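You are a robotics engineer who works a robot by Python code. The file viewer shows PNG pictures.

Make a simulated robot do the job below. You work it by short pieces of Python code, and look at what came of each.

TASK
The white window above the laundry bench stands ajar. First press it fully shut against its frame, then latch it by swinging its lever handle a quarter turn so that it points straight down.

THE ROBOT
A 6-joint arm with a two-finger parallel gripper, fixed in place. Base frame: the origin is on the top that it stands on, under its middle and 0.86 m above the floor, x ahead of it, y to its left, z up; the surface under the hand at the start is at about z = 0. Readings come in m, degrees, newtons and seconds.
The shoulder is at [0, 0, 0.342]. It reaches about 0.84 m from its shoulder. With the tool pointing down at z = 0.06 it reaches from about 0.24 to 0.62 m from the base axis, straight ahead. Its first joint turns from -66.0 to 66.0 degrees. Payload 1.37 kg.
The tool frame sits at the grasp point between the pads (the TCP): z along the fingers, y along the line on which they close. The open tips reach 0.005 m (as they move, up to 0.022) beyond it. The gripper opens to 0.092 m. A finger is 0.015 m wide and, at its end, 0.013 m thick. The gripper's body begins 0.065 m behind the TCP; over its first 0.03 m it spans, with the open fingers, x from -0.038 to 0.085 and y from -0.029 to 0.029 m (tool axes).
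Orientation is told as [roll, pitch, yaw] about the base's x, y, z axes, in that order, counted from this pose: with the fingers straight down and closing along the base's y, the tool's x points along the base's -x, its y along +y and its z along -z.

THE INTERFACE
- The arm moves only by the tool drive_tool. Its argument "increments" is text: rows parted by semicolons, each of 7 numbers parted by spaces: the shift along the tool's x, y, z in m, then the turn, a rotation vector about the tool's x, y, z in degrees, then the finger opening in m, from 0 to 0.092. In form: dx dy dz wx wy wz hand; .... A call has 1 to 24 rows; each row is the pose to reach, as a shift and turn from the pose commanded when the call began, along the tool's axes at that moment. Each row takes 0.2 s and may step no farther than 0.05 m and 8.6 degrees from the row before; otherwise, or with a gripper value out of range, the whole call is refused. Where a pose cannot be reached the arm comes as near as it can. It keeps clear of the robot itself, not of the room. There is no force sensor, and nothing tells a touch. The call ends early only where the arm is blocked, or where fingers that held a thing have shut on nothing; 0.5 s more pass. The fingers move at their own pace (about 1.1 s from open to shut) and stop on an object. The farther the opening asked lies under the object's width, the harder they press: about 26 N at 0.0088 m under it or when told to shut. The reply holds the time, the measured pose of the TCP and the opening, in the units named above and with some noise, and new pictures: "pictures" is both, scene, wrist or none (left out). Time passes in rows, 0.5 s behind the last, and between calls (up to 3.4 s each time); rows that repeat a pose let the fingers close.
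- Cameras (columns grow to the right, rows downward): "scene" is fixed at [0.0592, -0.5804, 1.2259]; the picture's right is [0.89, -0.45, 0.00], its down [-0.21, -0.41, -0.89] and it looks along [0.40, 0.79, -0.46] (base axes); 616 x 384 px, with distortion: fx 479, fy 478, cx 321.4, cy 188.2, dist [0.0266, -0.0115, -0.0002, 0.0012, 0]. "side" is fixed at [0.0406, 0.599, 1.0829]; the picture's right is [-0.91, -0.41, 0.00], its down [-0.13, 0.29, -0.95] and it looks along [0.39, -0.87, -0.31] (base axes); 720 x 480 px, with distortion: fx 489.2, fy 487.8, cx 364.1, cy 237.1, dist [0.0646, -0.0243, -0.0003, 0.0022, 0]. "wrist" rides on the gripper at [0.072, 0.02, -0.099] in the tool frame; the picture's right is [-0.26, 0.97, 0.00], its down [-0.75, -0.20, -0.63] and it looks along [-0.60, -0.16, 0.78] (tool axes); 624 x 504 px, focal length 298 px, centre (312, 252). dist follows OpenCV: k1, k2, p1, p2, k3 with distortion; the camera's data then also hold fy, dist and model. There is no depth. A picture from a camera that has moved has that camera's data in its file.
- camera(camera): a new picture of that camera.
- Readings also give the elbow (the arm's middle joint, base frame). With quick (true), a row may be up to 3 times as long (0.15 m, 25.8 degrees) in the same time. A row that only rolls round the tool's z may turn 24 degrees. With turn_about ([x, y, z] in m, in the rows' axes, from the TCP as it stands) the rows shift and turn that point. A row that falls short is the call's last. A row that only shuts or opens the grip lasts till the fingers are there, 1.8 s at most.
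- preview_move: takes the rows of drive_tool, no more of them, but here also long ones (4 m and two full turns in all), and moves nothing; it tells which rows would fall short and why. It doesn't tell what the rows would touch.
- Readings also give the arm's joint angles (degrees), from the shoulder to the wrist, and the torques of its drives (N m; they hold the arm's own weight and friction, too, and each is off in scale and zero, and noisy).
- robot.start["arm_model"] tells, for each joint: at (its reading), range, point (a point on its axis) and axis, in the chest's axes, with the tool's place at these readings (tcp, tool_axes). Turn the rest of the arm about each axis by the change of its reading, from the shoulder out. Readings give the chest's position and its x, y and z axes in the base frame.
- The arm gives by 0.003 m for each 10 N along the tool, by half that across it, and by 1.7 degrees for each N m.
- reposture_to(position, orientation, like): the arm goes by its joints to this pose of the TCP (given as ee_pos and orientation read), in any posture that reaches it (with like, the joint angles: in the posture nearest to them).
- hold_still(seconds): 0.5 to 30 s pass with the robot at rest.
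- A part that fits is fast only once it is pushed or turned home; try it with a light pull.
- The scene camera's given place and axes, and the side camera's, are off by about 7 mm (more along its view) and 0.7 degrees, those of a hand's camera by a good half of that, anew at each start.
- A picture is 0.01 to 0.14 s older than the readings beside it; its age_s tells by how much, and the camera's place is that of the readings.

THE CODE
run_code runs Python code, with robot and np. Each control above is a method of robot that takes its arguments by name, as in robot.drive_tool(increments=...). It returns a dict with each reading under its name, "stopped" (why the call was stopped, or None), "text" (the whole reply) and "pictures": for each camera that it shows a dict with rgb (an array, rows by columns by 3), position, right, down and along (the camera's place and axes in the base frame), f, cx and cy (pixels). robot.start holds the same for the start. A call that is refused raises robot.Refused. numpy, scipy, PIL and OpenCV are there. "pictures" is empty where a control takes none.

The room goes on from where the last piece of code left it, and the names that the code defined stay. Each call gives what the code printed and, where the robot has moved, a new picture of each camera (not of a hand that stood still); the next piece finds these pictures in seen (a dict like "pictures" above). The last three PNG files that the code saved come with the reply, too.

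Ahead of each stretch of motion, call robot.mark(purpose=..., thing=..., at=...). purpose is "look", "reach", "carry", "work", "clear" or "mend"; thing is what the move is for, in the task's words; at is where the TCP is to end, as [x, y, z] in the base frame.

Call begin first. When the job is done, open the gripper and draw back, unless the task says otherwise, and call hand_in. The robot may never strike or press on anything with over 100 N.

Request:
begin()

```text
The code runs in /workdir/runs/start0.
clock: 0.0
ee_pos: [0.3498, 0.024, 0.5511]
orientation: [0.1, -0.1, -0.1]
opening: 0.0919
joint angles: [-3.9, 6.6, 0.0, 79.3, 0.1, 94.0, 3.9]
joint torques: [-0.69, -6.56, -0.46, -3.37, 0.03, 0.02, 0.02]
elbow: [0.0722, 0.0059, 0.6939]
chest position: [-0.0003, 0.0001, 0.3413]
chest axes: [[1.0, 0.0, 0.0], [0.0, 1.0, 0.0], [0.0, 0.0, 1.0]]
at 0 s; pictures: scene, wrist, side
```

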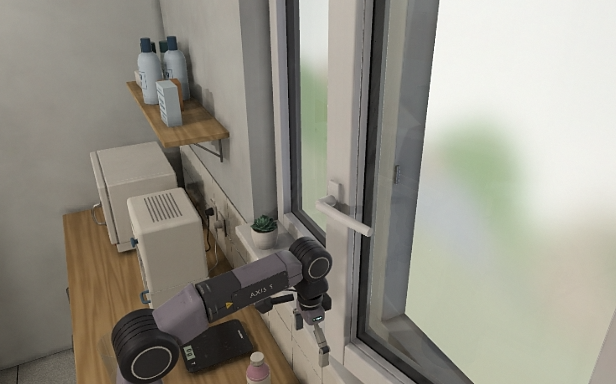

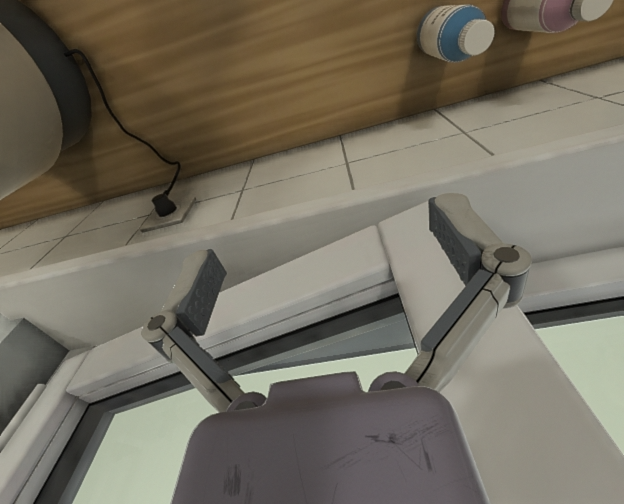

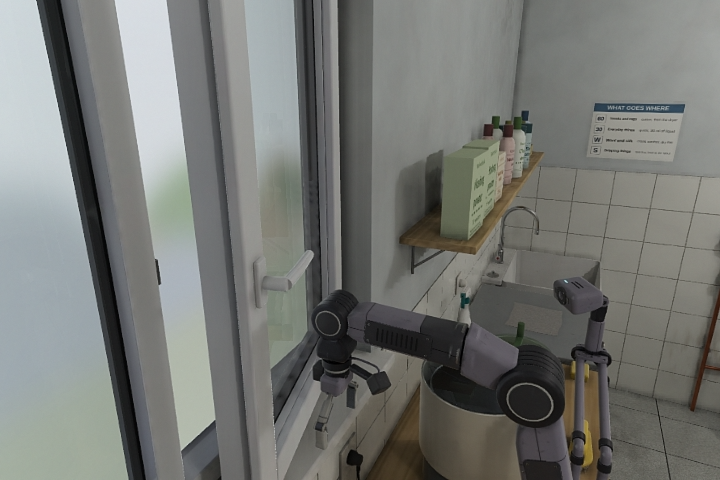

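```python
import json, cv2
from PIL import Image
S=robot.start
for k,v in S.items():
    if k!='pictures': print(k, v)
for k,v in S['pictures'].items():
    print(k,{a:b for a,b in v.items() if a!='rgb'})
def crop(pic,box,s,name):
    im=Image.fromarray(pic['rgb']).crop(box)
    im=im.resize((im.width*s,im.height*s),Image.BICUBIC); im.save(name)
crop(S['pictures']['scene'],(260,130,440,384),5,'a.png')
crop(S['pictures']['side'],(130,200,400,480),4,'b.png')
```

```text
stopped None
text clock: 0.0
ee_pos: [0.3498, 0.024, 0.5511]
orientation: [0.1, -0.1, -0.1]
opening: 0.0919
joint angles: [-3.9, 6.6, 0.0, 79.3, 0.1, 94.0, 3.9]
joint torques: [-0.69, -6.56, -0.46, -3.37, 0.03, 0.02, 0.02]
elbow: [0.0722, 0.0059, 0.6939]
chest position: [-0.0003, 0.0001, 0.3413]
chest axes: [[1.0, 0.0, 0.0], [0.0, 1.0, 0.0], [0.0, 0.0, 1.0]]
clock 0.0
ee_pos [0.3498, 0.024, 0.5511]
orientation [0.1, -0.1, -0.1]
opening 0.0919
joint angles [-3.9, 6.6, 0.0, 79.3, 0.1, 94.0, 3.9]
joint torques [-0.69, -6.56, -0.46, -3.37, 0.03, 0.02, 0.02]
elbow [0.0722, 0.0059, 0.6939]
chest position [-0.0003, 0.0001, 0.3413]
chest axes [[1.0, 0.0, 0.0], [0.0, 1.0, 0.0], [0.0, 0.0, 1.0]]
arm_model {'at': [-3.91, 6.64, 0.0, 79.26, 0.05, 94.0, 3.91], 'range': [[-64.0, 64.0], [-84.0, 118.0], [0.0, 0.0], [2.0, 147.0], [-164.0, 164.0], [-115.0, 115.0], [-172.0, 172.0]], 'point': [[0.0, 0.0, -0.122], [0.0, 0.0, 0.0], [0.0124, 0.0008, 0.1068], [0.0716, 0.0049, 0.3525], [0.1591, 0.0109, 0.3893], [0.3496, 0.0239, 0.403], [0.3497, 0.0239, 0.335]], 'axis': [[0.0, 0.0, -1.0], [-0.0681, 0.9977, 0.0], [0.0, 0.0, 0.0], [-0.0681, 0.9977, 0.0], [0.9951, 0.068, 0.0714], [-0.0682, 0.9977, 0.0009], [0.0016, 0.001, -1.0]], 'slides': [False, False, False, False, False, False, False], 'tcp': [0.3499, 0.0241, 0.209], 'tool_axes': [[-1.0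, 0.0, -0.0016], [0.0, 1.0, 0.001], [0.0016, 0.001, -1.0]]}
scene {'position': array([ 0.0592, -0.5804,  1.2259]), 'right': array([ 0.8914, -0.4533,  0.    ]), 'down': array([-0.207 , -0.4071, -0.8896]), 'along': array([ 0.4032,  0.793 , -0.4567]), 'f': 479.0, 'cx': 321.4, 'cy': 188.2, 'fy': 478.0, 'dist': array([ 0.0266, -0.0115, -0.0002,  0.0012,  0.    ]), 'model': 'radial', 'age_s': 0.027}
wrist {'position': array([0.2779, 0.0449, 0.6487]), 'right': array([0.2629, 0.9648, 0.0018]), 'down': array([ 0.7519, -0.206 ,  0.6261]), 'along': array([ 0.6044, -0.1633, -0.7797]), 'f': 297.5, 'cx': 312.0, 'cy': 252.0, 'age_s': 0.042}
side {'position': array([0.0406, 0.599 , 1.0829]), 'right': array([-0.9131, -0.4076,  0.    ]), 'down': array([-0.1277,  0.2861, -0.9496]), 'along': array([ 0.3871, -0.8672, -0.3134]), 'f': 489.2, 'cx': 364.1, 'cy': 237.1, 'fy': 487.8, 'dist': array([ 0.0646, -0.0243, -0.0003,  0.0022,  0.    ]), 'model': 'radial', 'age_s': 0.022}
at 0 s; pictures: a.png, b.png
```

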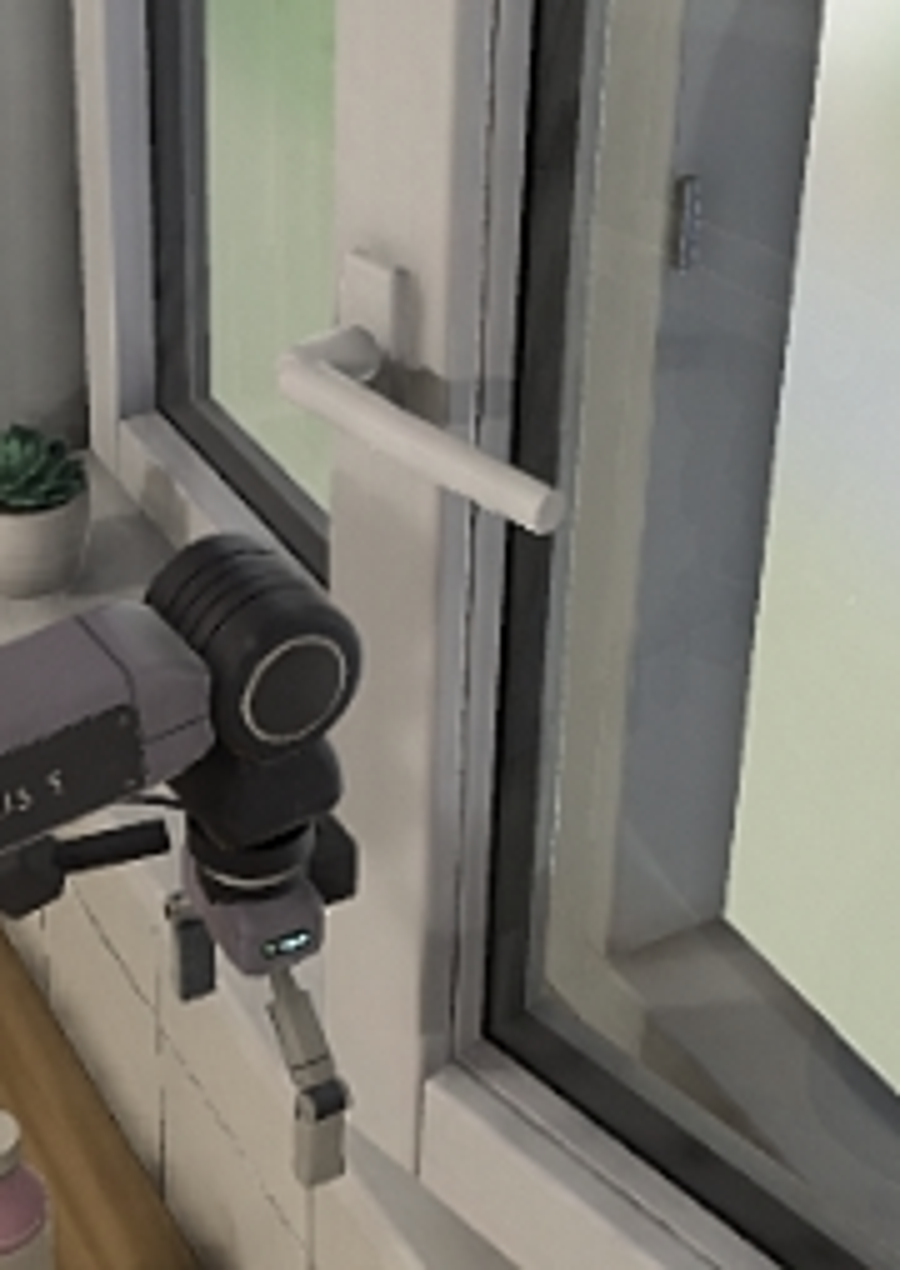

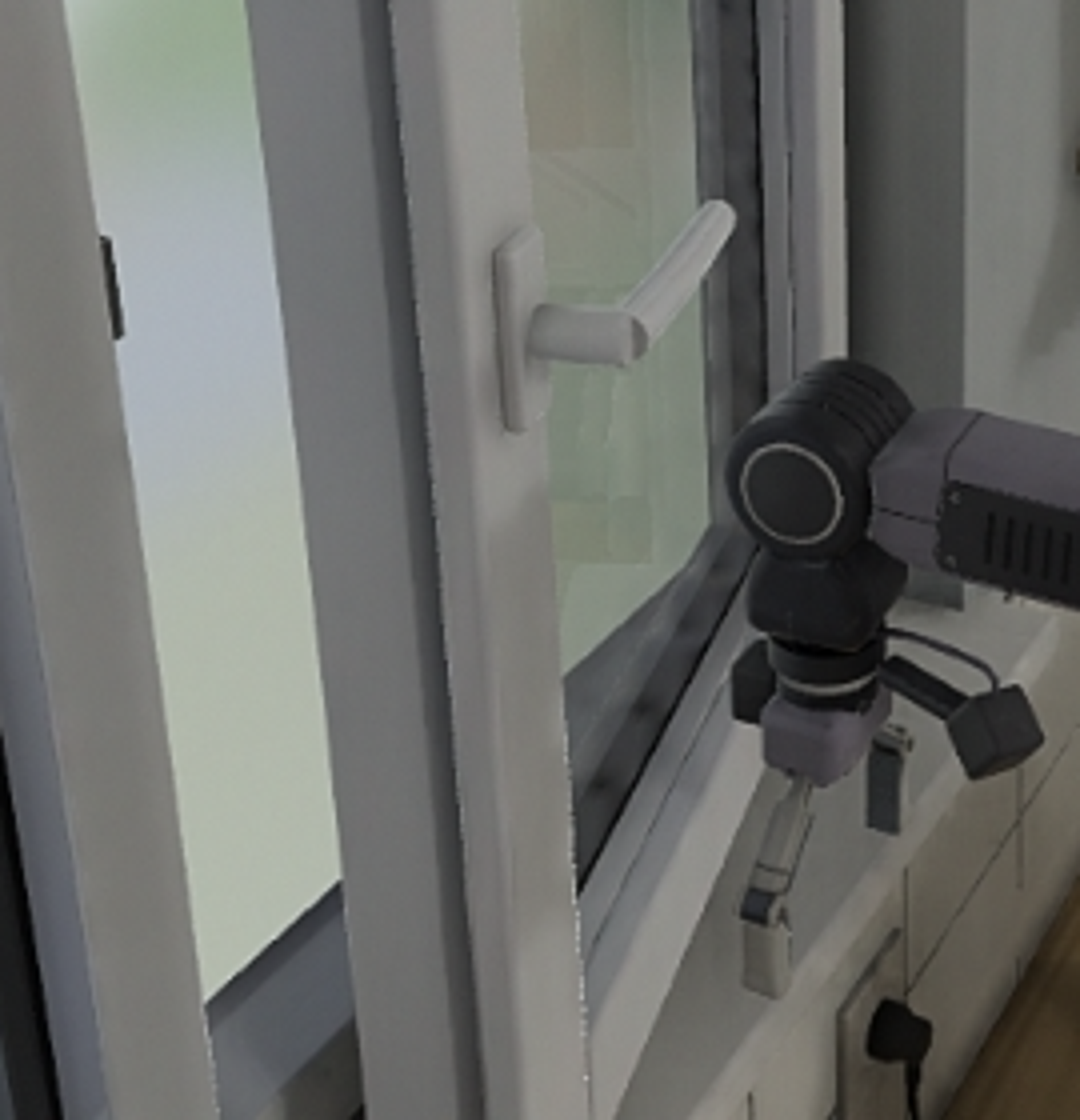

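```python
from scipy.spatial.transform import Rotation as Rot
def ray(p,u,v):
    K=np.array([[p['f'],0,p['cx']],[0,p.get('fy',p['f']),p['cy']],[0,0,1.]])
    d=np.array(p.get('dist',np.zeros(5)),float)
    x,y=cv2.undistortPoints(np.array([[[u,v]]],float),K,d)[0,0]
    r=x*np.array(p['right'])+y*np.array(p['down'])+np.array(p['along'])
    return np.array(p['position'],float),r/np.linalg.norm(r)
def proj(p,X):
    X=np.atleast_2d(X)-np.array(p['position'])
    Xc=np.stack([X@p['right'],X@p['down'],X@p['along']],1)
    K=np.array([[p['f'],0,p['cx']],[0,p.get('fy',p['f']),p['cy']],[0,0,1.]])
    d=np.array(p.get('dist',np.zeros(5)),float)
    return cv2.projectPoints(Xc,np.zeros(3),np.zeros(3),K,d)[0][:,0]
def tri(*rs):
    A=np.zeros((3,3));b=np.zeros(3)
    for o,d in rs:
        M=np.eye(3)-np.outer(d,d);A+=M;b+=M@o
    X=np.linalg.solve(A,b)
    return X,[round(float(np.linalg.norm(np.cross(X-o,d))),4) for o,d in rs]
def avg(cam,n=6):
    ps=[robot.camera(camera=cam)['pictures'][cam] for i in range(n)]
    p=dict(ps[-1]);p['rgb']=np.mean([q['rgb'].astype(float) for q in ps],0).round().astype(np.uint8)
    return p
def crop(pic,box,s,name,gain=1,grid=10,pts=None):
    a=np.clip(pic['rgb'].astype(float)*gain,0,255).astype(np.uint8)
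    im=Image.fromarray(a).crop(box)
    a=np.array(im.resize((im.width*s,im.height*s),Image.BICUBIC))
    if grid:
        for u in range(-(-box[0]//grid)*grid,box[2],grid):
            x=int((u-box[0]+.5)*s);cv2.line(a,(x,0),(x,8),(255,0,0),1);cv2.putText(a,str(u),(x-12,20),0,.38,(255,0,0),1)
        for v in range(-(-box[1]//grid)*grid,box[3],grid):
            y=int((v-box[1]+.5)*s);cv2.line(a,(0,y),(8,y),(255,0,0),1);cv2.putText(a,str(v),(10,y+4),0,.38,(255,0,0),1)
    if pts is not None:
        for u,v in pts: cv2.circle(a,(int((u-box[0]+.5)*s),int((v-box[1]+.5)*s)),3,(255,0,0),-1)
    Image.fromarray(a).save(name)
sc=avg('scene');sd=avg('side');wr=avg('wrist')
crop(sc,(300,155,410,250),10,'a.png',1.2)
crop(sd,(240,235,330,320),11,'b.png',1.4)
crop(wr,(0,0,624,504),2,'c.png',1.3,grid=50)
print(robot.camera(camera='side')['text'])
```

```text
taken
at 0 s; pictures: a.png, b.png, c.png
```

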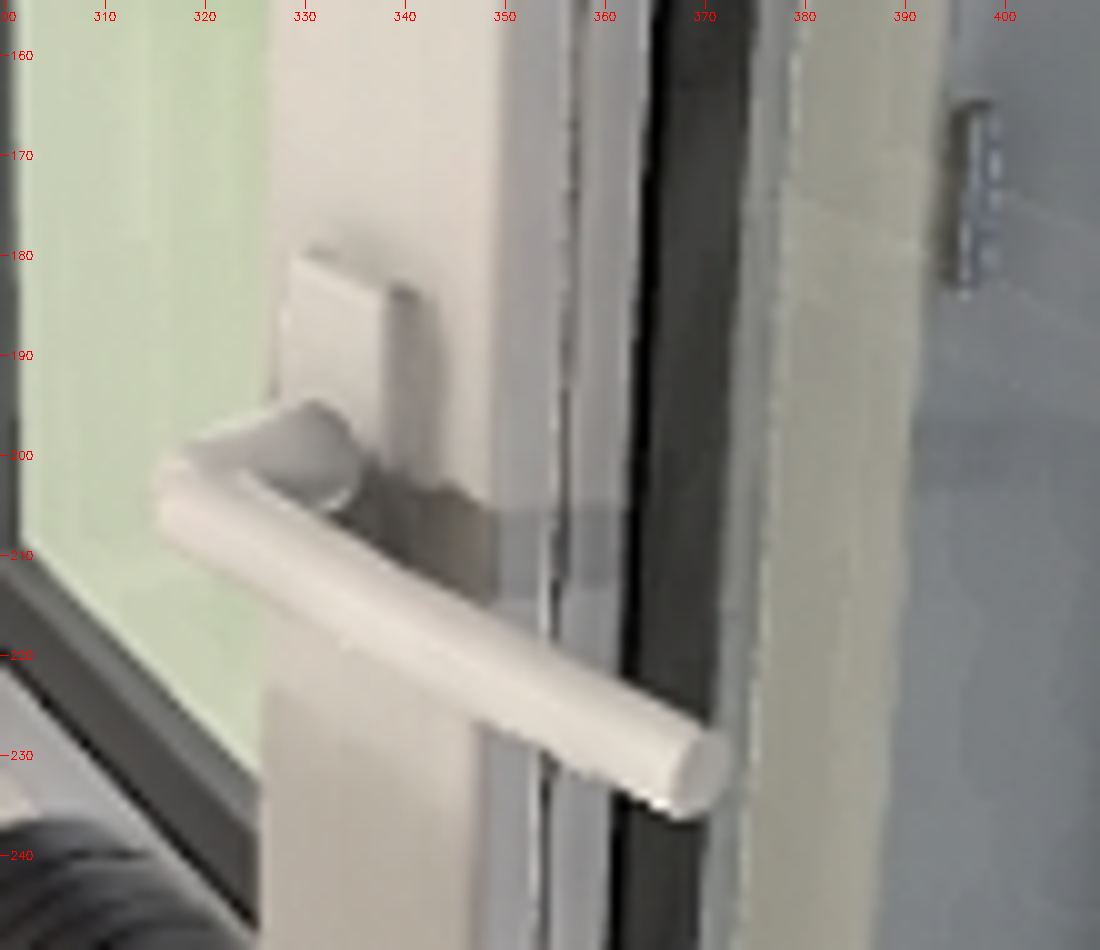

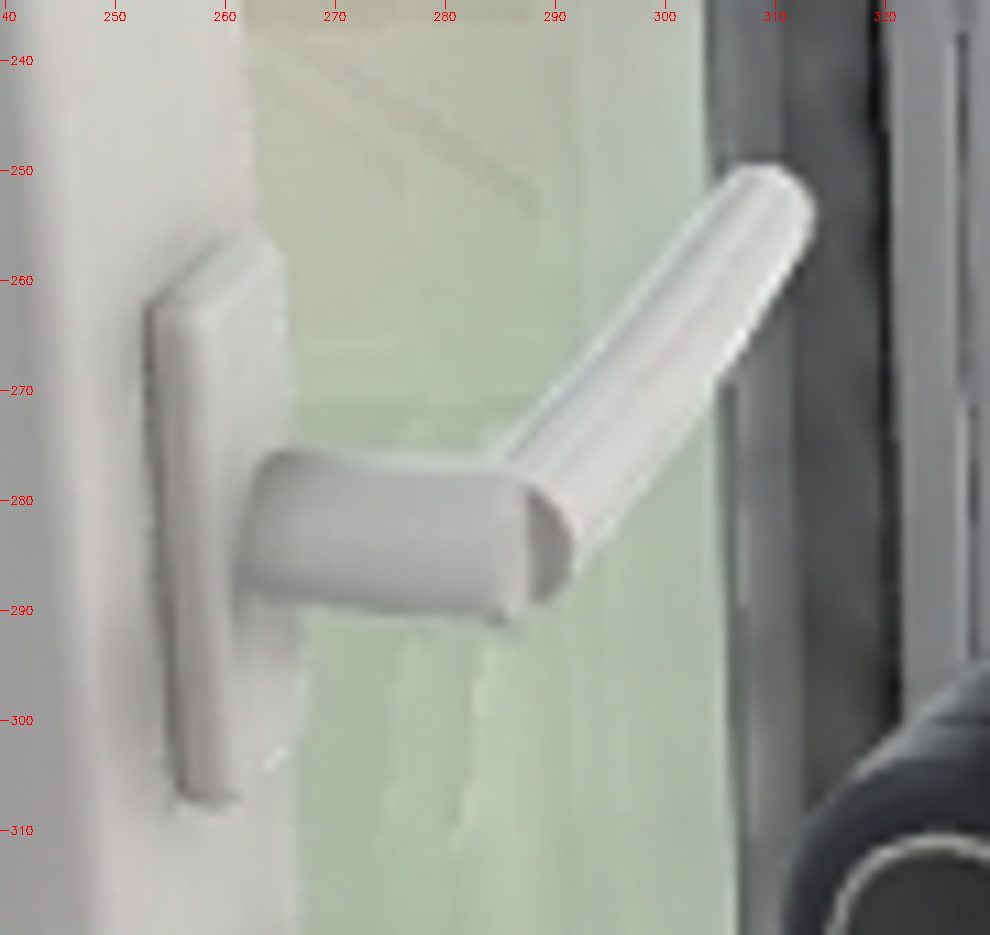

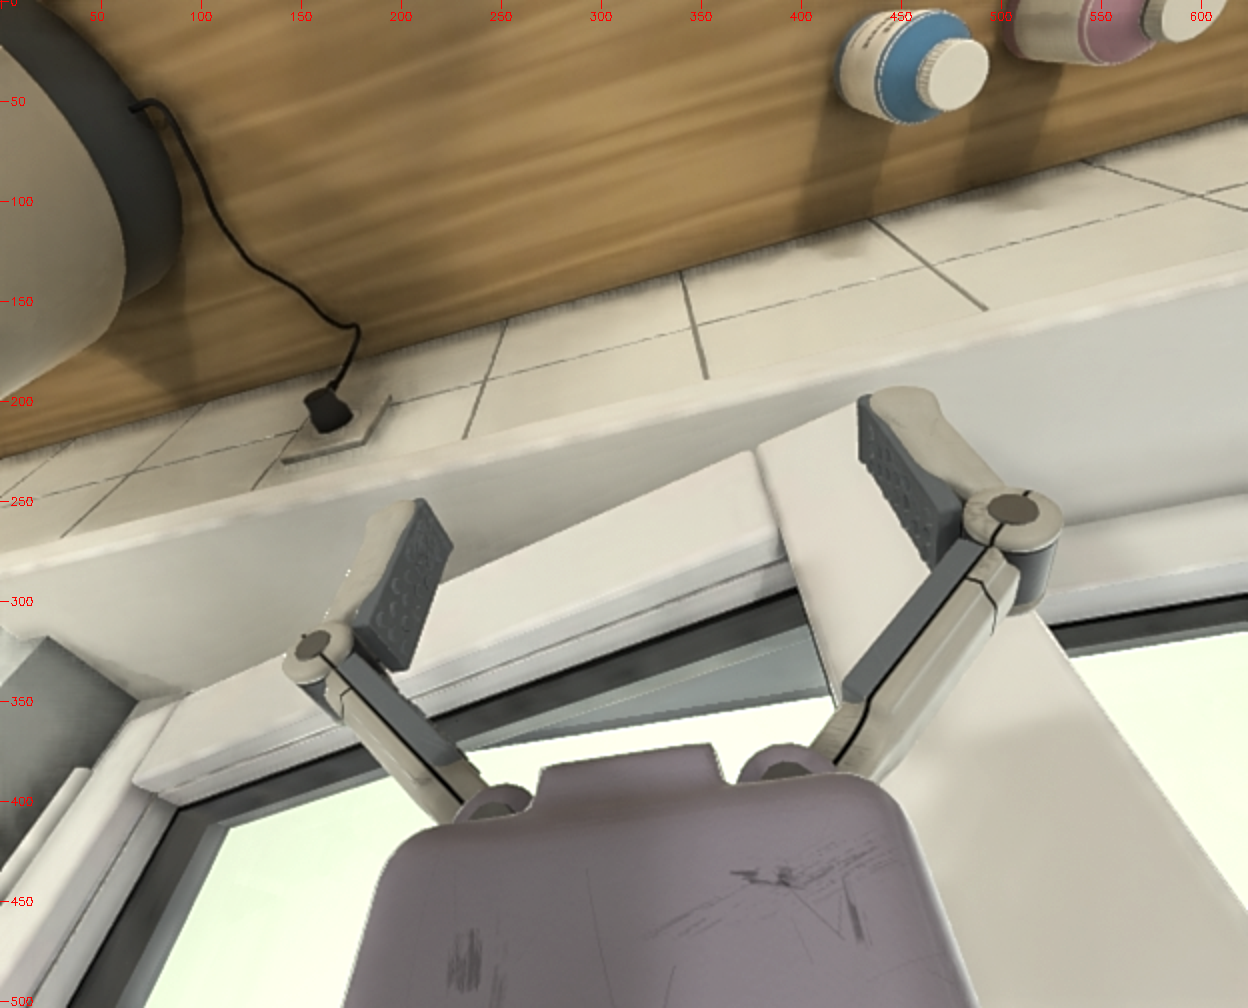

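```python
np.set_printoptions(precision=4,suppress=True)
for n,a,b in [('tip',(369.5,231.8),(309.3,254)),('elbow',(319.5,203.5),(286,284)),('neckbase',(332,200.3),(264,282.3)),('rosetop',(333,182.5),(261.5,259.5)),('keepertop',(396.5,165),(156,259.3)),('keeperbot',(395,183),(159,284))]:
    print(n,tri(ray(sc,*a),ray(sd,*b)))
crop(sc,(230,150,616,384),3,'a.png',1.2,grid=20,pts=proj(sc,[[.3498,.024,.5511],[.3498,.024+.0525,.546],[.3498,.024-.0525,.546],[.3496,.0239,.7443]]))
crop(sd,(130,250,420,480),4,'b.png',1.5,grid=20,pts=proj(sd,[[.3498,.024,.5511],[.3498,.024+.0525,.546],[.3498,.024-.0525,.546],[.3496,.0239,.7443]]))
crop(sd,(0,0,420,300),3,'c.png',1.5,grid=20)
```

```text
tip (array([ 0.4212, -0.0363,  0.8128]), [0.0014, 0.0014])
elbow (array([0.3903, 0.0809, 0.8138]), [0.0022, 0.0022])
neckbase (array([0.4201, 0.0873, 0.8118]), [0.0, 0.0])
rosetop (array([0.4217, 0.088 , 0.8463]), [0.0008, 0.0008])
keepertop (array([0.5803, 0.1197, 0.834 ]), [0.0017, 0.0017])
keeperbot (array([0.5805, 0.1199, 0.795 ]), [0.0009, 0.0009])
at 0 s; pictures: a.png, b.png, c.png
```

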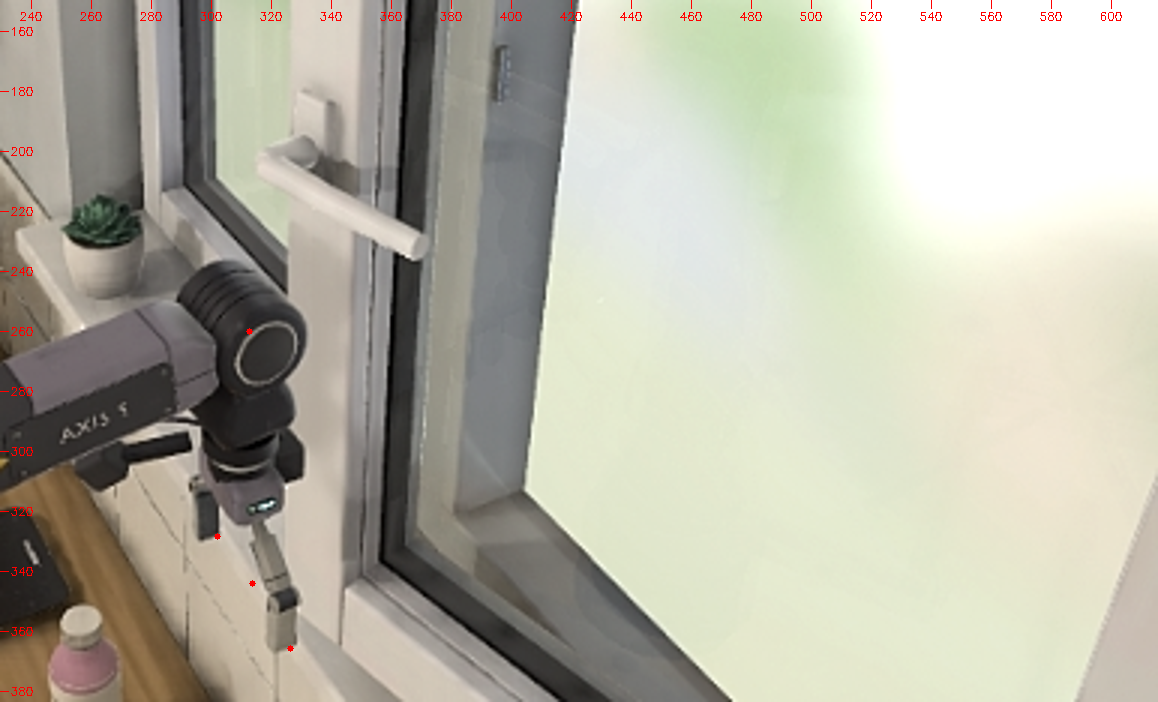

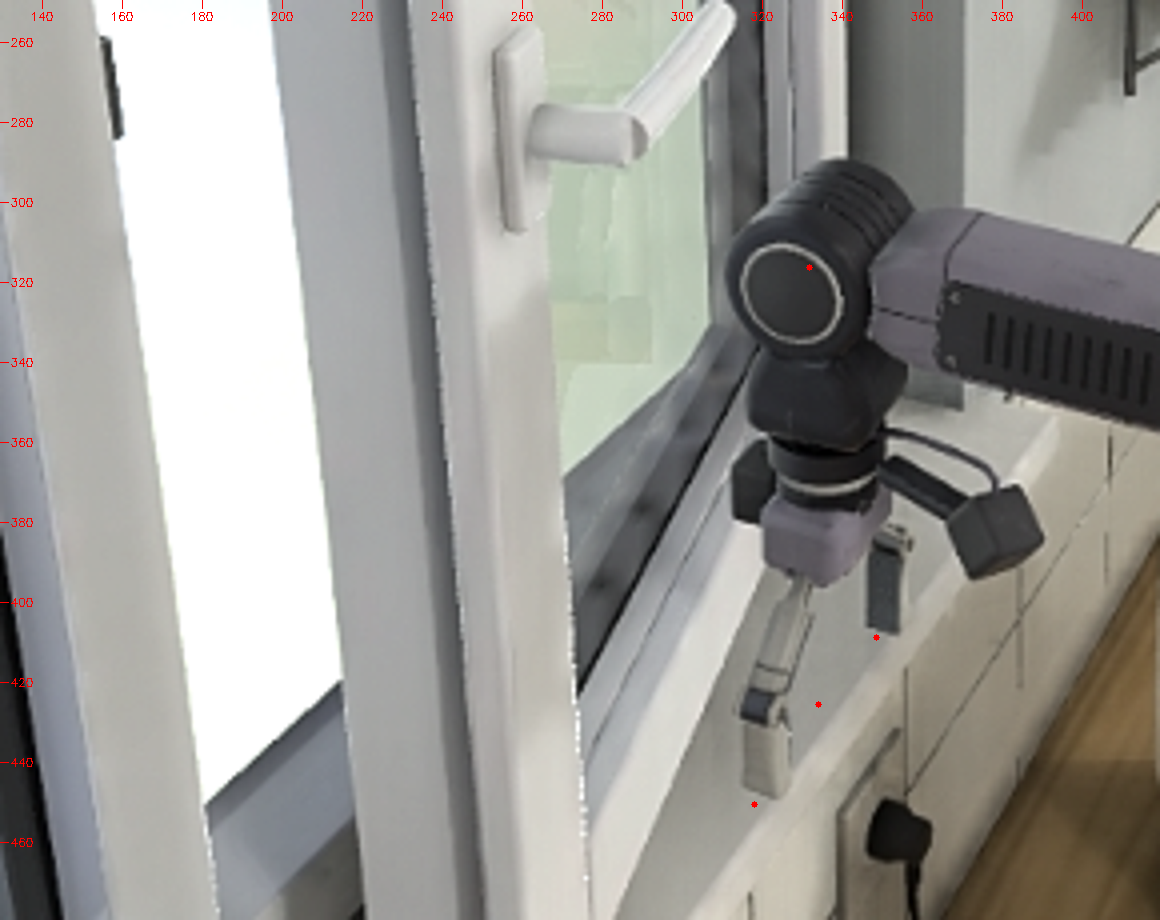

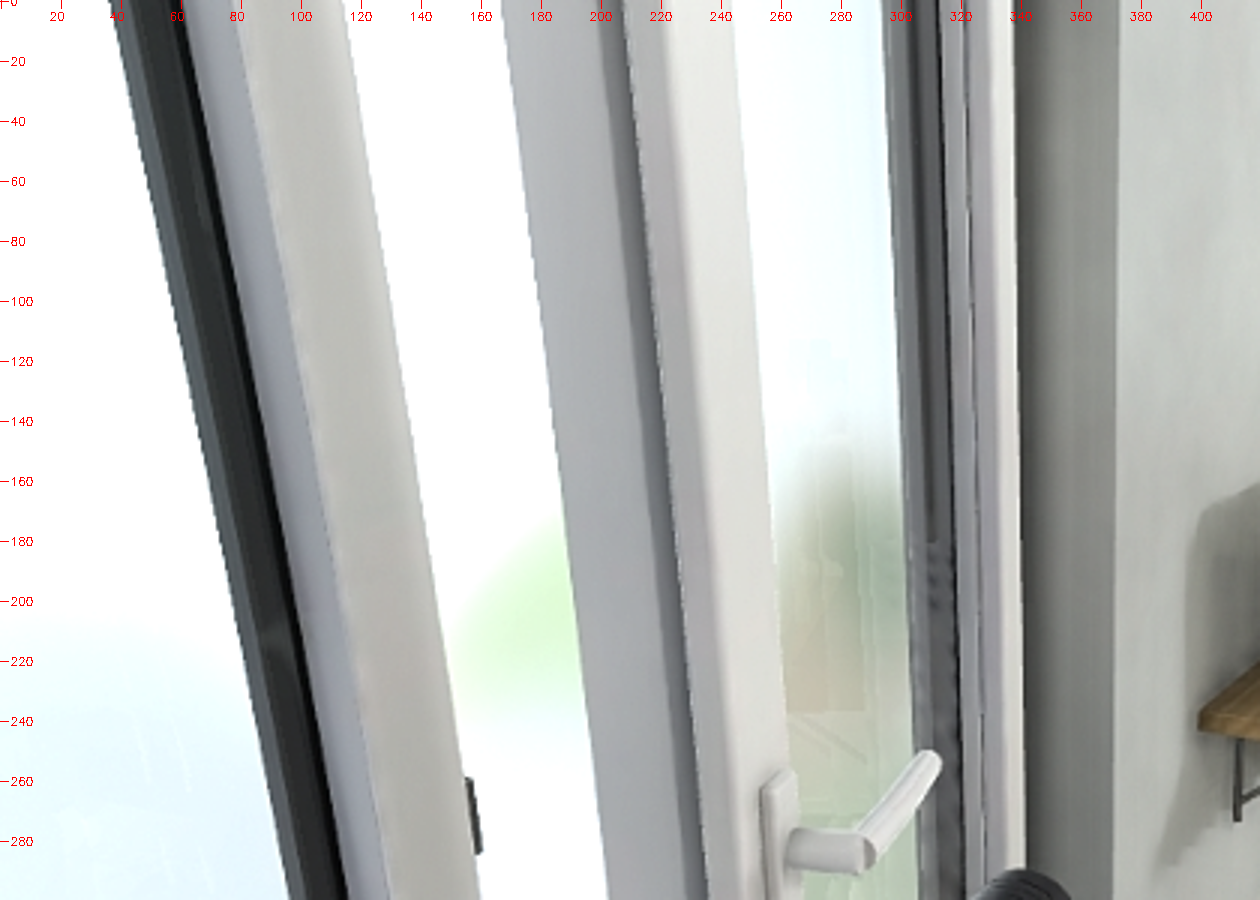

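```python
def corr(p,pred,obs):
    a=ray(p,*obs)[1];b=ray(p,*pred)[1]
    return Rot.from_rotvec(np.cross(a,b)).as_matrix()
def app(p,R,t=np.zeros(3)):
    q=dict(p)
    for k in('right','down','along'):q[k]=R@np.array(p[k])
    q['position']=np.array(p['position'])+t
    return q
Rsc=corr(sc,(314,346.9),(311.2,346.8));Rsd=corr(sd,(333.2,429.6),(335.6,427.1))
sc2=app(sc,Rsc);sd2=app(sd,Rsd)
for n,a,b in [('tip',(369.5,231.8),(309.3,254)),('elbow',(319.5,203.5),(286,284)),('neckbase',(332,200.3),(264,282.3)),('rosetop',(333,182.5),(261.5,259.5)),('keepertop',(396.5,165),(156,259.3)),('keeperbot',(395,183),(159,284))]:
    print(n,tri(ray(sc2,*a),ray(sd2,*b)))
def onplane(r,ax,val):
    o,d=r;return o+d*(val-o[ax])/d[ax]
A,e=tri(ray(sc2,345,346),ray(wr,391,265));print('railtop',A,e)
B,e=tri(ray(sc2,343.5,364),ray(wr,377.5,225));print('railbot',B,e)
print(onplane(ray(wr,66.5,391.5),2,A[2]),onplane(ray(wr,93.5,347.5),2,B[2]))
print('wall/bench',[onplane(ray(wr,*q),2,0) for q in[(0,229),(340,135.5),(623,57)]])
for z in (B[2],B[2]-.01):
  print('sill edge',[onplane(ray(wr,*q),2,z) for q in[(0,277),(353,189.5),(623,124)]])
  print('fixed frame',[onplane(ray(wr,*q),2,z) for q in[(535,263),(623,247),(68,351)]])
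crop(wr,(0,290,200,504),5,'a.png',1.3,grid=20)
crop(wr,(340,170,624,400),4,'b.png',1.3,grid=20)
crop(sd,(295,280,420,460),6,'c.png',1.8,grid=10)
```

```text
tip (array([ 0.4259, -0.0356,  0.8099]), [0.0027, 0.0027])
elbow (array([0.3947, 0.0814, 0.8111]), [0.0034, 0.0034])
neckbase (array([0.4248, 0.0877, 0.8091]), [0.0012, 0.0012])
rosetop (array([0.4262, 0.0883, 0.8438]), [0.0021, 0.0021])
keepertop (array([0.5861, 0.12  , 0.8315]), [0.003, 0.003])
keeperbot (array([0.5866, 0.1204, 0.7921]), [0.0022, 0.0022])
railtop [0.4505 0.0651 0.4638] [0.0011, 0.0011]
railbot [0.447  0.0643 0.4116] [0.0005, 0.0005]
[ 0.5585 -0.3556  0.4638] [ 0.5447 -0.3386  0.4116]
wall/bench [array([ 0.4894, -0.8611,  0.    ]), array([0.4898, 0.0501, 0.    ]), array([0.4888, 0.5801, 0.    ])]
sill edge [array([ 0.4054, -0.343 ,  0.4116]), array([0.4035, 0.0483, 0.4116]), array([0.4037, 0.2564, 0.4116])]
fixed frame [array([0.5383, 0.2183, 0.4116]), array([0.5386, 0.3002, 0.4116]), array([ 0.5424, -0.3786,  0.4116])]
sill edge [array([ 0.4107, -0.3593,  0.4016]), array([0.4088, 0.0484, 0.4016]), array([0.409 , 0.2653, 0.4016])]
fixed frame [array([0.5493, 0.2256, 0.4016]), array([0.5496, 0.311 , 0.4016]), array([ 0.5536, -0.3965,  0.4016])]
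at 0 s; pictures: a.png, b.png, c.png
```

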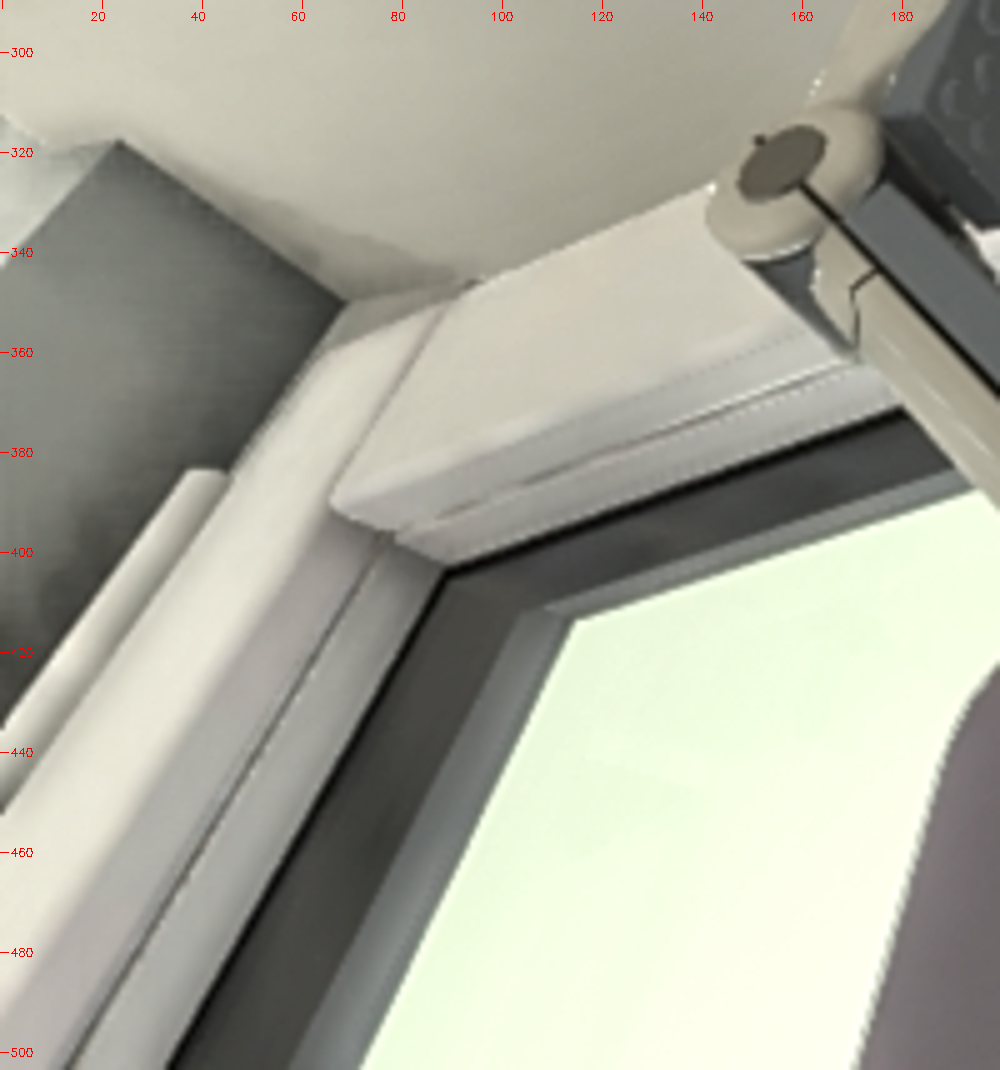

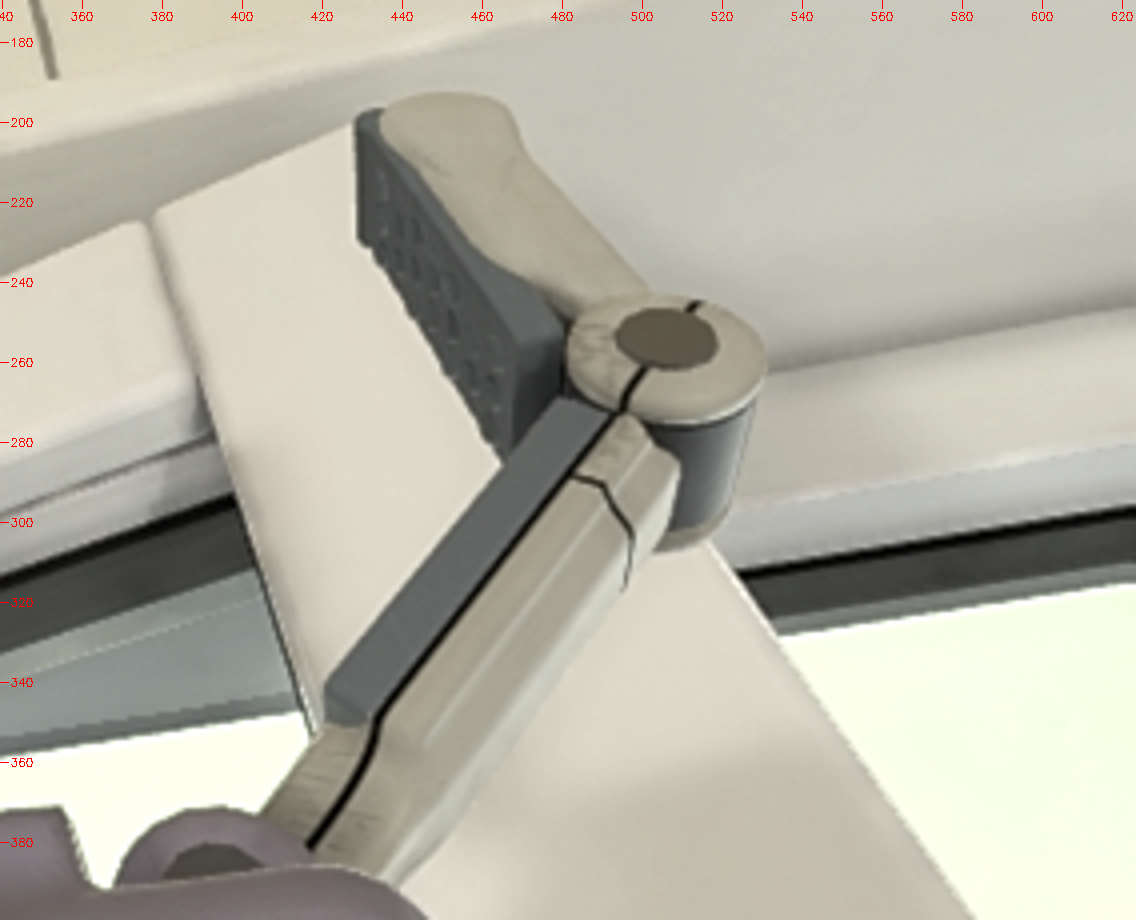

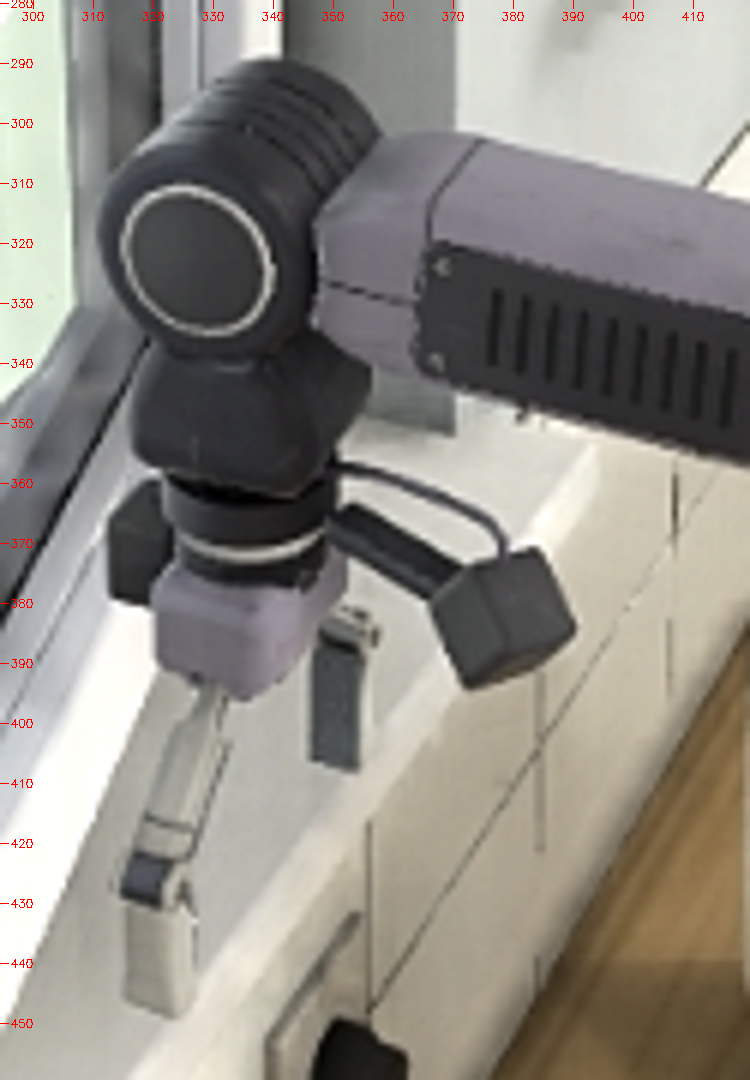

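```python
from scipy.spatial.transform import Slerp
from scipy.optimize import least_squares
M=S['arm_model'];chest=np.array([0,0,.342])
def fk(q,full=False):
    T=np.eye(4);pts=[];axs=[]
    for i in range(7):
        a=np.array(M['axis'][i]);p=np.array(M['point'][i])
        pts.append(T[:3,:3]@p+T[:3,3]+chest);axs.append(T[:3,:3]@a)
        if not a.any():continue
        R=Rot.from_rotvec(a/np.linalg.norm(a)*np.radians(q[i]-M['at'][i])).as_matrix()
        D=np.eye(4);D[:3,:3]=R;D[:3,3]=p-R@p;T=T@D
    P=T[:3,:3]@M['tcp']+T[:3,3]+chest;R=T[:3,:3]@np.array(M['tool_axes']).T
    return (P,R,np.array(pts),np.array(axs)) if full else (P,R)
def ik(P,R,q0):
    idx=[0,1,3,4,5,6]
    def f(x):
        q=np.zeros(7);q[idx]=x;p,r=fk(q)
        return np.r_[p-P,.2*Rot.from_matrix(r@R.T).as_rotvec()]
    s=least_squares(f,np.array(q0)[idx]);q=np.zeros(7);q[idx]=s.x;return q
R0=np.diag([-1.,1,-1])
def Rz(a):return Rot.from_euler('z',a,degrees=True).as_matrix()
def Rx(a):return Rot.from_euler('x',a,degrees=True).as_matrix()
Rf=np.array([[0,0,-1.],[0,1,0],[1,0,0]]).T
def Rtool(yaw,turn):return Rz(yaw)@Rx(turn-90)@Rf
def meas(r):return np.array(r['ee_pos']),Rot.from_euler('xyz',r['orientation'],degrees=True).as_matrix()@R0
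cmd=[np.array([.35,.024,.551]),R0.copy()]
def rows(path):
    P0,Q0=cmd
    return '; '.join(' '.join('%.5f'%x for x in np.r_[Q0.T@(P-P0),np.degrees(Rot.from_matrix(Q0.T@R).as_rotvec()),h]) for P,R,h in path)
log=[]
def go(path,pictures='none'):
    r=robot.drive_tool(increments=rows(path),pictures=pictures)
    cmd[0],cmd[1]=np.array(path[-1][0]),np.array(path[-1][1])
    P,R=meas(r);print(r['text']);print('stopped',r['stopped'],'err',P-cmd[0],np.degrees(Rot.from_matrix(R@cmd[1].T).as_rotvec()))
    log.append((cmd[0].copy(),cmd[1].copy(),r));return r
yaw0=14.
n0=Rz(yaw0)@[1,0,0];l0=Rz(yaw0)@[0,-1,0]
E=np.array([.3947,.0814,.8105]);G=E+.07*l0
Pp=G-.065*n0;Rp=Rtool(yaw0,0)
sl=Slerp([0,1],Rot.from_matrix([R0,Rp]))
def ease(N,a=.2):
    t=(np.arange(N)+.5)/N;v=np.minimum(1,np.minimum(t,1-t)/a);s=np.cumsum(v);return s/s[-1]
path=[(cmd[0]+(Pp-cmd[0])*s-n0*.02*np.sin(np.pi*s**1.5),sl(s).as_matrix(),.092-.032*s) for s in ease(20)]
q=S['joint angles']
def segd(X,a,b):
    t=np.clip((X-a)@(b-a)/((b-a)@(b-a)),0,1);return np.linalg.norm(X-a-t[:,None]*(b-a),axis=1)
body=np.array([[0,.055,.005,.012],[0,-.055,.005,.012],[0,.06,-.03,.012],[0,-.06,-.03,.012],[0,0,-.08,.045],[-.04,0,-.11,.025],[.075,.02,-.105,.03],[0,0,-.15,.045],[0,0,-.194,.055]])
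for P,R,h in path:
    q=ik(P,R,q);X=P+body[:,:3]@R.T
    print(P,q.round(0),'lever %.3f sash %.3f'%((segd(X,E,E+.12*l0)-body[:,3]-.01).min(),(((E+.04*n0-X)@n0)-body[:,3]).min()))
print(robot.preview_move(increments=rows(path))['text'])
```

```text
[0.3499 0.0238 0.553 ] [-4.  6.  0. 79. -1. 94.  4.] lever 0.022 sash 0.034
[0.3496 0.0231 0.5591] [-5.  6.  0. 79. -2. 93.  2.] lever 0.022 sash 0.038
[0.3488 0.0219 0.5692] [-6.  4.  0. 79. -5. 92.  0.] lever 0.024 sash 0.043
[0.3471 0.02   0.5834] [-8.  2.  0. 79. -8. 89. -3.] lever 0.032 sash 0.053
[0.3448 0.0179 0.5997] [-10.  -1.   0.  80. -12.  86.  -6.] lever 0.047 sash 0.065
[0.3422 0.0156 0.6159] [-11.  -4.   0.  82. -16.  83. -10.] lever 0.064 sash 0.079
[0.3394 0.0133 0.6321] [-13.  -7.   0.  83. -19.  79. -13.] lever 0.071 sash 0.090
[0.3366 0.011  0.6483] [-14. -10.   0.  85. -22.  74. -17.] lever 0.076 sash 0.090
[0.3341 0.0087 0.6645] [-14. -12.   0.  86. -24.  70. -21.] lever 0.084 sash 0.091
[0.3319 0.0065 0.6807] [-14. -15.   0.  88. -26.  64. -26.] lever 0.089 sash 0.092
[0.3304 0.0045 0.697 ] [-14. -17.   0.  90. -26.  59. -32.] lever 0.078 sash 0.093
[0.3297 0.0028 0.7132] [-12. -20.   0.  91. -25.  52. -39.] lever 0.064 sash 0.093
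[0.3301 0.0012 0.7294] [ -8. -21.   0.  92. -20.  45. -48.] lever 0.053 sash 0.094
[0.3316 0.     0.7456] [ -4. -22.   0.  93. -12.  38. -61.] lever 0.046 sash 0.093
[ 0.3344 -0.0009  0.7618] [  1. -23.   0.  93.   3.  33. -79.] lever 0.043 sash 0.093
[ 0.3383 -0.0016  0.7781] [   7.  -22.    0.   93.   23.   30. -103.] lever 0.045 sash 0.091
[ 0.3425 -0.0019  0.7923] [  12.  -21.    0.   92.   42.   31. -124.] lever 0.050 sash 0.090
[ 0.3458 -0.0021  0.8024] [  15.  -20.    0.   91.   54.   33. -137.] lever 0.055 sash 0.089
[ 0.3479 -0.0022  0.8085] [  16.  -19.    0.   91.   60.   35. -144.] lever 0.058 sash 0.088
[ 0.3486 -0.0022  0.8105] [  17.  -19.    0.   90.   62.   36. -146.] lever 0.059 sash 0.088
every row is in reach
at 0 s; pictures: scene, wrist, side
```

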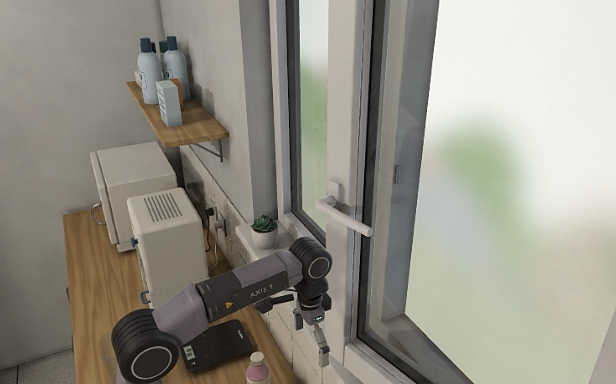

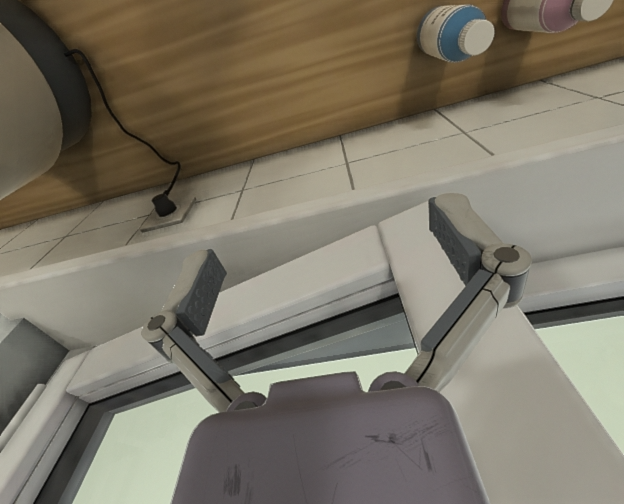

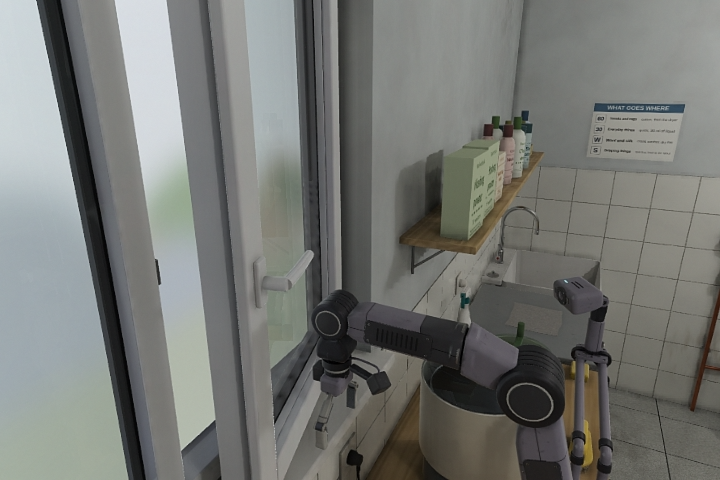

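```python
def Ry(a):return Rot.from_euler('y',a,degrees=True).as_matrix()
path=[(cmd[0]+(Pp-cmd[0])*s-n0*.008*np.sin(np.pi*s**2),Rz(yaw0*s)@Ry(-90*s)@R0@Rz(-90*s),.092-.032*s) for s in ease(21)]
print(np.abs(path[-1][1]-Rp).max())
q=S['joint angles']
for P,R,h in path:
    q=ik(P,R,q);X=P+body[:,:3]@R.T
    print(P,q.round(0),'lever %.3f sash %.3f'%((segd(X,E,E+.12*l0)-body[:,3]-.01).min(),(((E+.04*n0-X)@n0)-body[:,3]).min()),fk(q,True)[2][3])
print(robot.preview_move(increments=rows(path))['text'])
H=np.array([.555,-.41,0])
for y in (14,7,0):
    q=ik(H+Rz(y-14)@(G-H),Rtool(y,0),q);print(y,H+Rz(y-14)@(G-H),q.round(0))
Ec=H+Rz(-14)@(E-H)
for t in range(0,91,15):
    P=Ec+Rx(t)@[0,-.07,0];q=ik(P,Rtool(0,t),q);print(t,P,q.round(0))
print(ik(P-[.1,0,0],Rtool(0,90),q).round(0))
```

```text
2.2204460492503128e-16
[0.35   0.0238 0.5528] [-4.  6.  0. 79. -0. 94.  3.] lever 0.022 sash 0.035 [0.0701 0.0048 0.6948]
[0.3499 0.0233 0.5584] [-4.  5.  0. 79. -0. 93.  1.] lever 0.023 sash 0.038 [0.0644 0.0044 0.6959]
[0.3498 0.0223 0.5675] [-4.  4.  0. 79. -0. 91. -3.] lever 0.027 sash 0.044 [0.055  0.0037 0.6975]
[0.3495 0.0209 0.5804] [-4.  2.  0. 80. -0. 88. -8.] lever 0.035 sash 0.053 [0.0419 0.0027 0.6993]
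[0.349  0.0193 0.5958] [ -3.  -1.   0.  80.  -0.  85. -15.] lever 0.049 sash 0.065 [0.0265 0.0015 0.7008]
[0.3484 0.0176 0.6113] [ -3.  -3.   0.  80.   0.  82. -21.] lever 0.065 sash 0.077 [0.0114 0.0006 0.7015]
[0.3475 0.0158 0.6267] [ -2.  -5.   0.  81.   1.  78. -28.] lever 0.067 sash 0.074 [-0.0032 -0.0001  0.7017]
[0.3466 0.014  0.6422] [ -1.  -8.   0.  82.   2.  74. -35.] lever 0.070 sash 0.072 [-0.0172 -0.0004  0.7013]
[0.3455 0.0122 0.6576] [ -0. -10.   0.  83.   4.  70. -43.] lever 0.076 sash 0.070 [-0.0306 -0.0001  0.7004]
[0.3444 0.0104 0.673 ] [  1. -12.   0.  83.   6.  66. -50.] lever 0.085 sash 0.069 [-0.043   0.0009  0.6991]
[0.3432 0.0086 0.6885] [  3. -14.   0.  84.   9.  62. -59.] lever 0.072 sash 0.069 [-0.0544  0.0027  0.6976]
[0.3423 0.0068 0.7039] [  5. -15.   0.  85.  12.  58. -67.] lever 0.062 sash 0.070 [-0.0645  0.0053  0.6959]
[0.3415 0.0051 0.7193] [  7. -17.   0.  86.  17.  54. -77.] lever 0.047 sash 0.072 [-0.0729  0.0086  0.6942]
[0.3412 0.0035 0.7348] [  9. -18.   0.  87.  22.  50. -87.] lever 0.035 sash 0.074 [-0.0796  0.0124  0.6926]
[0.3414 0.002  0.7502] [ 11. -19.   0.  88.  28.  47. -97.] lever 0.029 sash 0.077 [-0.0844  0.0164  0.6913]
[0.3423 0.0007 0.7657] [  13.  -19.    0.   89.   36.   43. -109.] lever 0.030 sash 0.080 [-0.0872  0.0202  0.6904]
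[ 0.3439 -0.0005  0.7811] [  15.  -20.    0.   89.   44.   40. -121.] lever 0.037 sash 0.083 [-0.088   0.0232  0.69  ]
[ 0.3457 -0.0013  0.794 ] [  16.  -19.    0.   90.   51.   38. -132.] lever 0.046 sash 0.085 [-0.0873  0.025   0.6901]
[ 0.3473 -0.0018  0.8031] [  17.  -19.    0.   90.   57.   37. -140.] lever 0.053 sash 0.087 [-0.0862  0.0257  0.6903]
[ 0.3482 -0.0021  0.8087] [  17.  -19.    0.   90.   61.   36. -145.] lever 0.058 sash 0.088 [-0.0852  0.026   0.6905]
[ 0.3486 -0.0022  0.8105] [  17.  -19.    0.   90.   62.   36. -146.] lever 0.059 sash 0.088 [-0.0849  0.0261  0.6906]
every row is in reach
14 [0.4116 0.0135 0.8105] [   9.  -10.    0.   84.   55.   28. -142.]
7 [0.4643 0.0278 0.8105] [  -1.   -3.    0.   77.   21.   18. -110.]
0 [0.5183 0.0356 0.8105] [ -6.   6.   0.  66. -20.  19. -71.]
0 [0.5183 0.0356 0.8105] [ -6.   6.   0.  66. -20.  19. -71.]
15 [0.5183 0.038  0.7924] [ -7.   5.   0.  72. -26.  15. -49.]
30 [0.5183 0.045  0.7755] [ -8.   4.   0.  76. -39.  13. -22.]
45 [0.5183 0.0561 0.761 ] [-10.   4.   0.  80. -56.  12.  10.]
60 [0.5183 0.0706 0.7499] [-12.   4.   0.  82. -70.  13.  40.]
75 [0.5183 0.0875 0.7429] [-15.   4.   0.  83. -79.  15.  63.]
90 [0.5183 0.1056 0.7405] [-18.   5.   0.  82. -82.  18.  81.]
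[-25. -10.   0.  98. -86.  25.  85.]
at 0 s; pictures: scene, wrist, side
```

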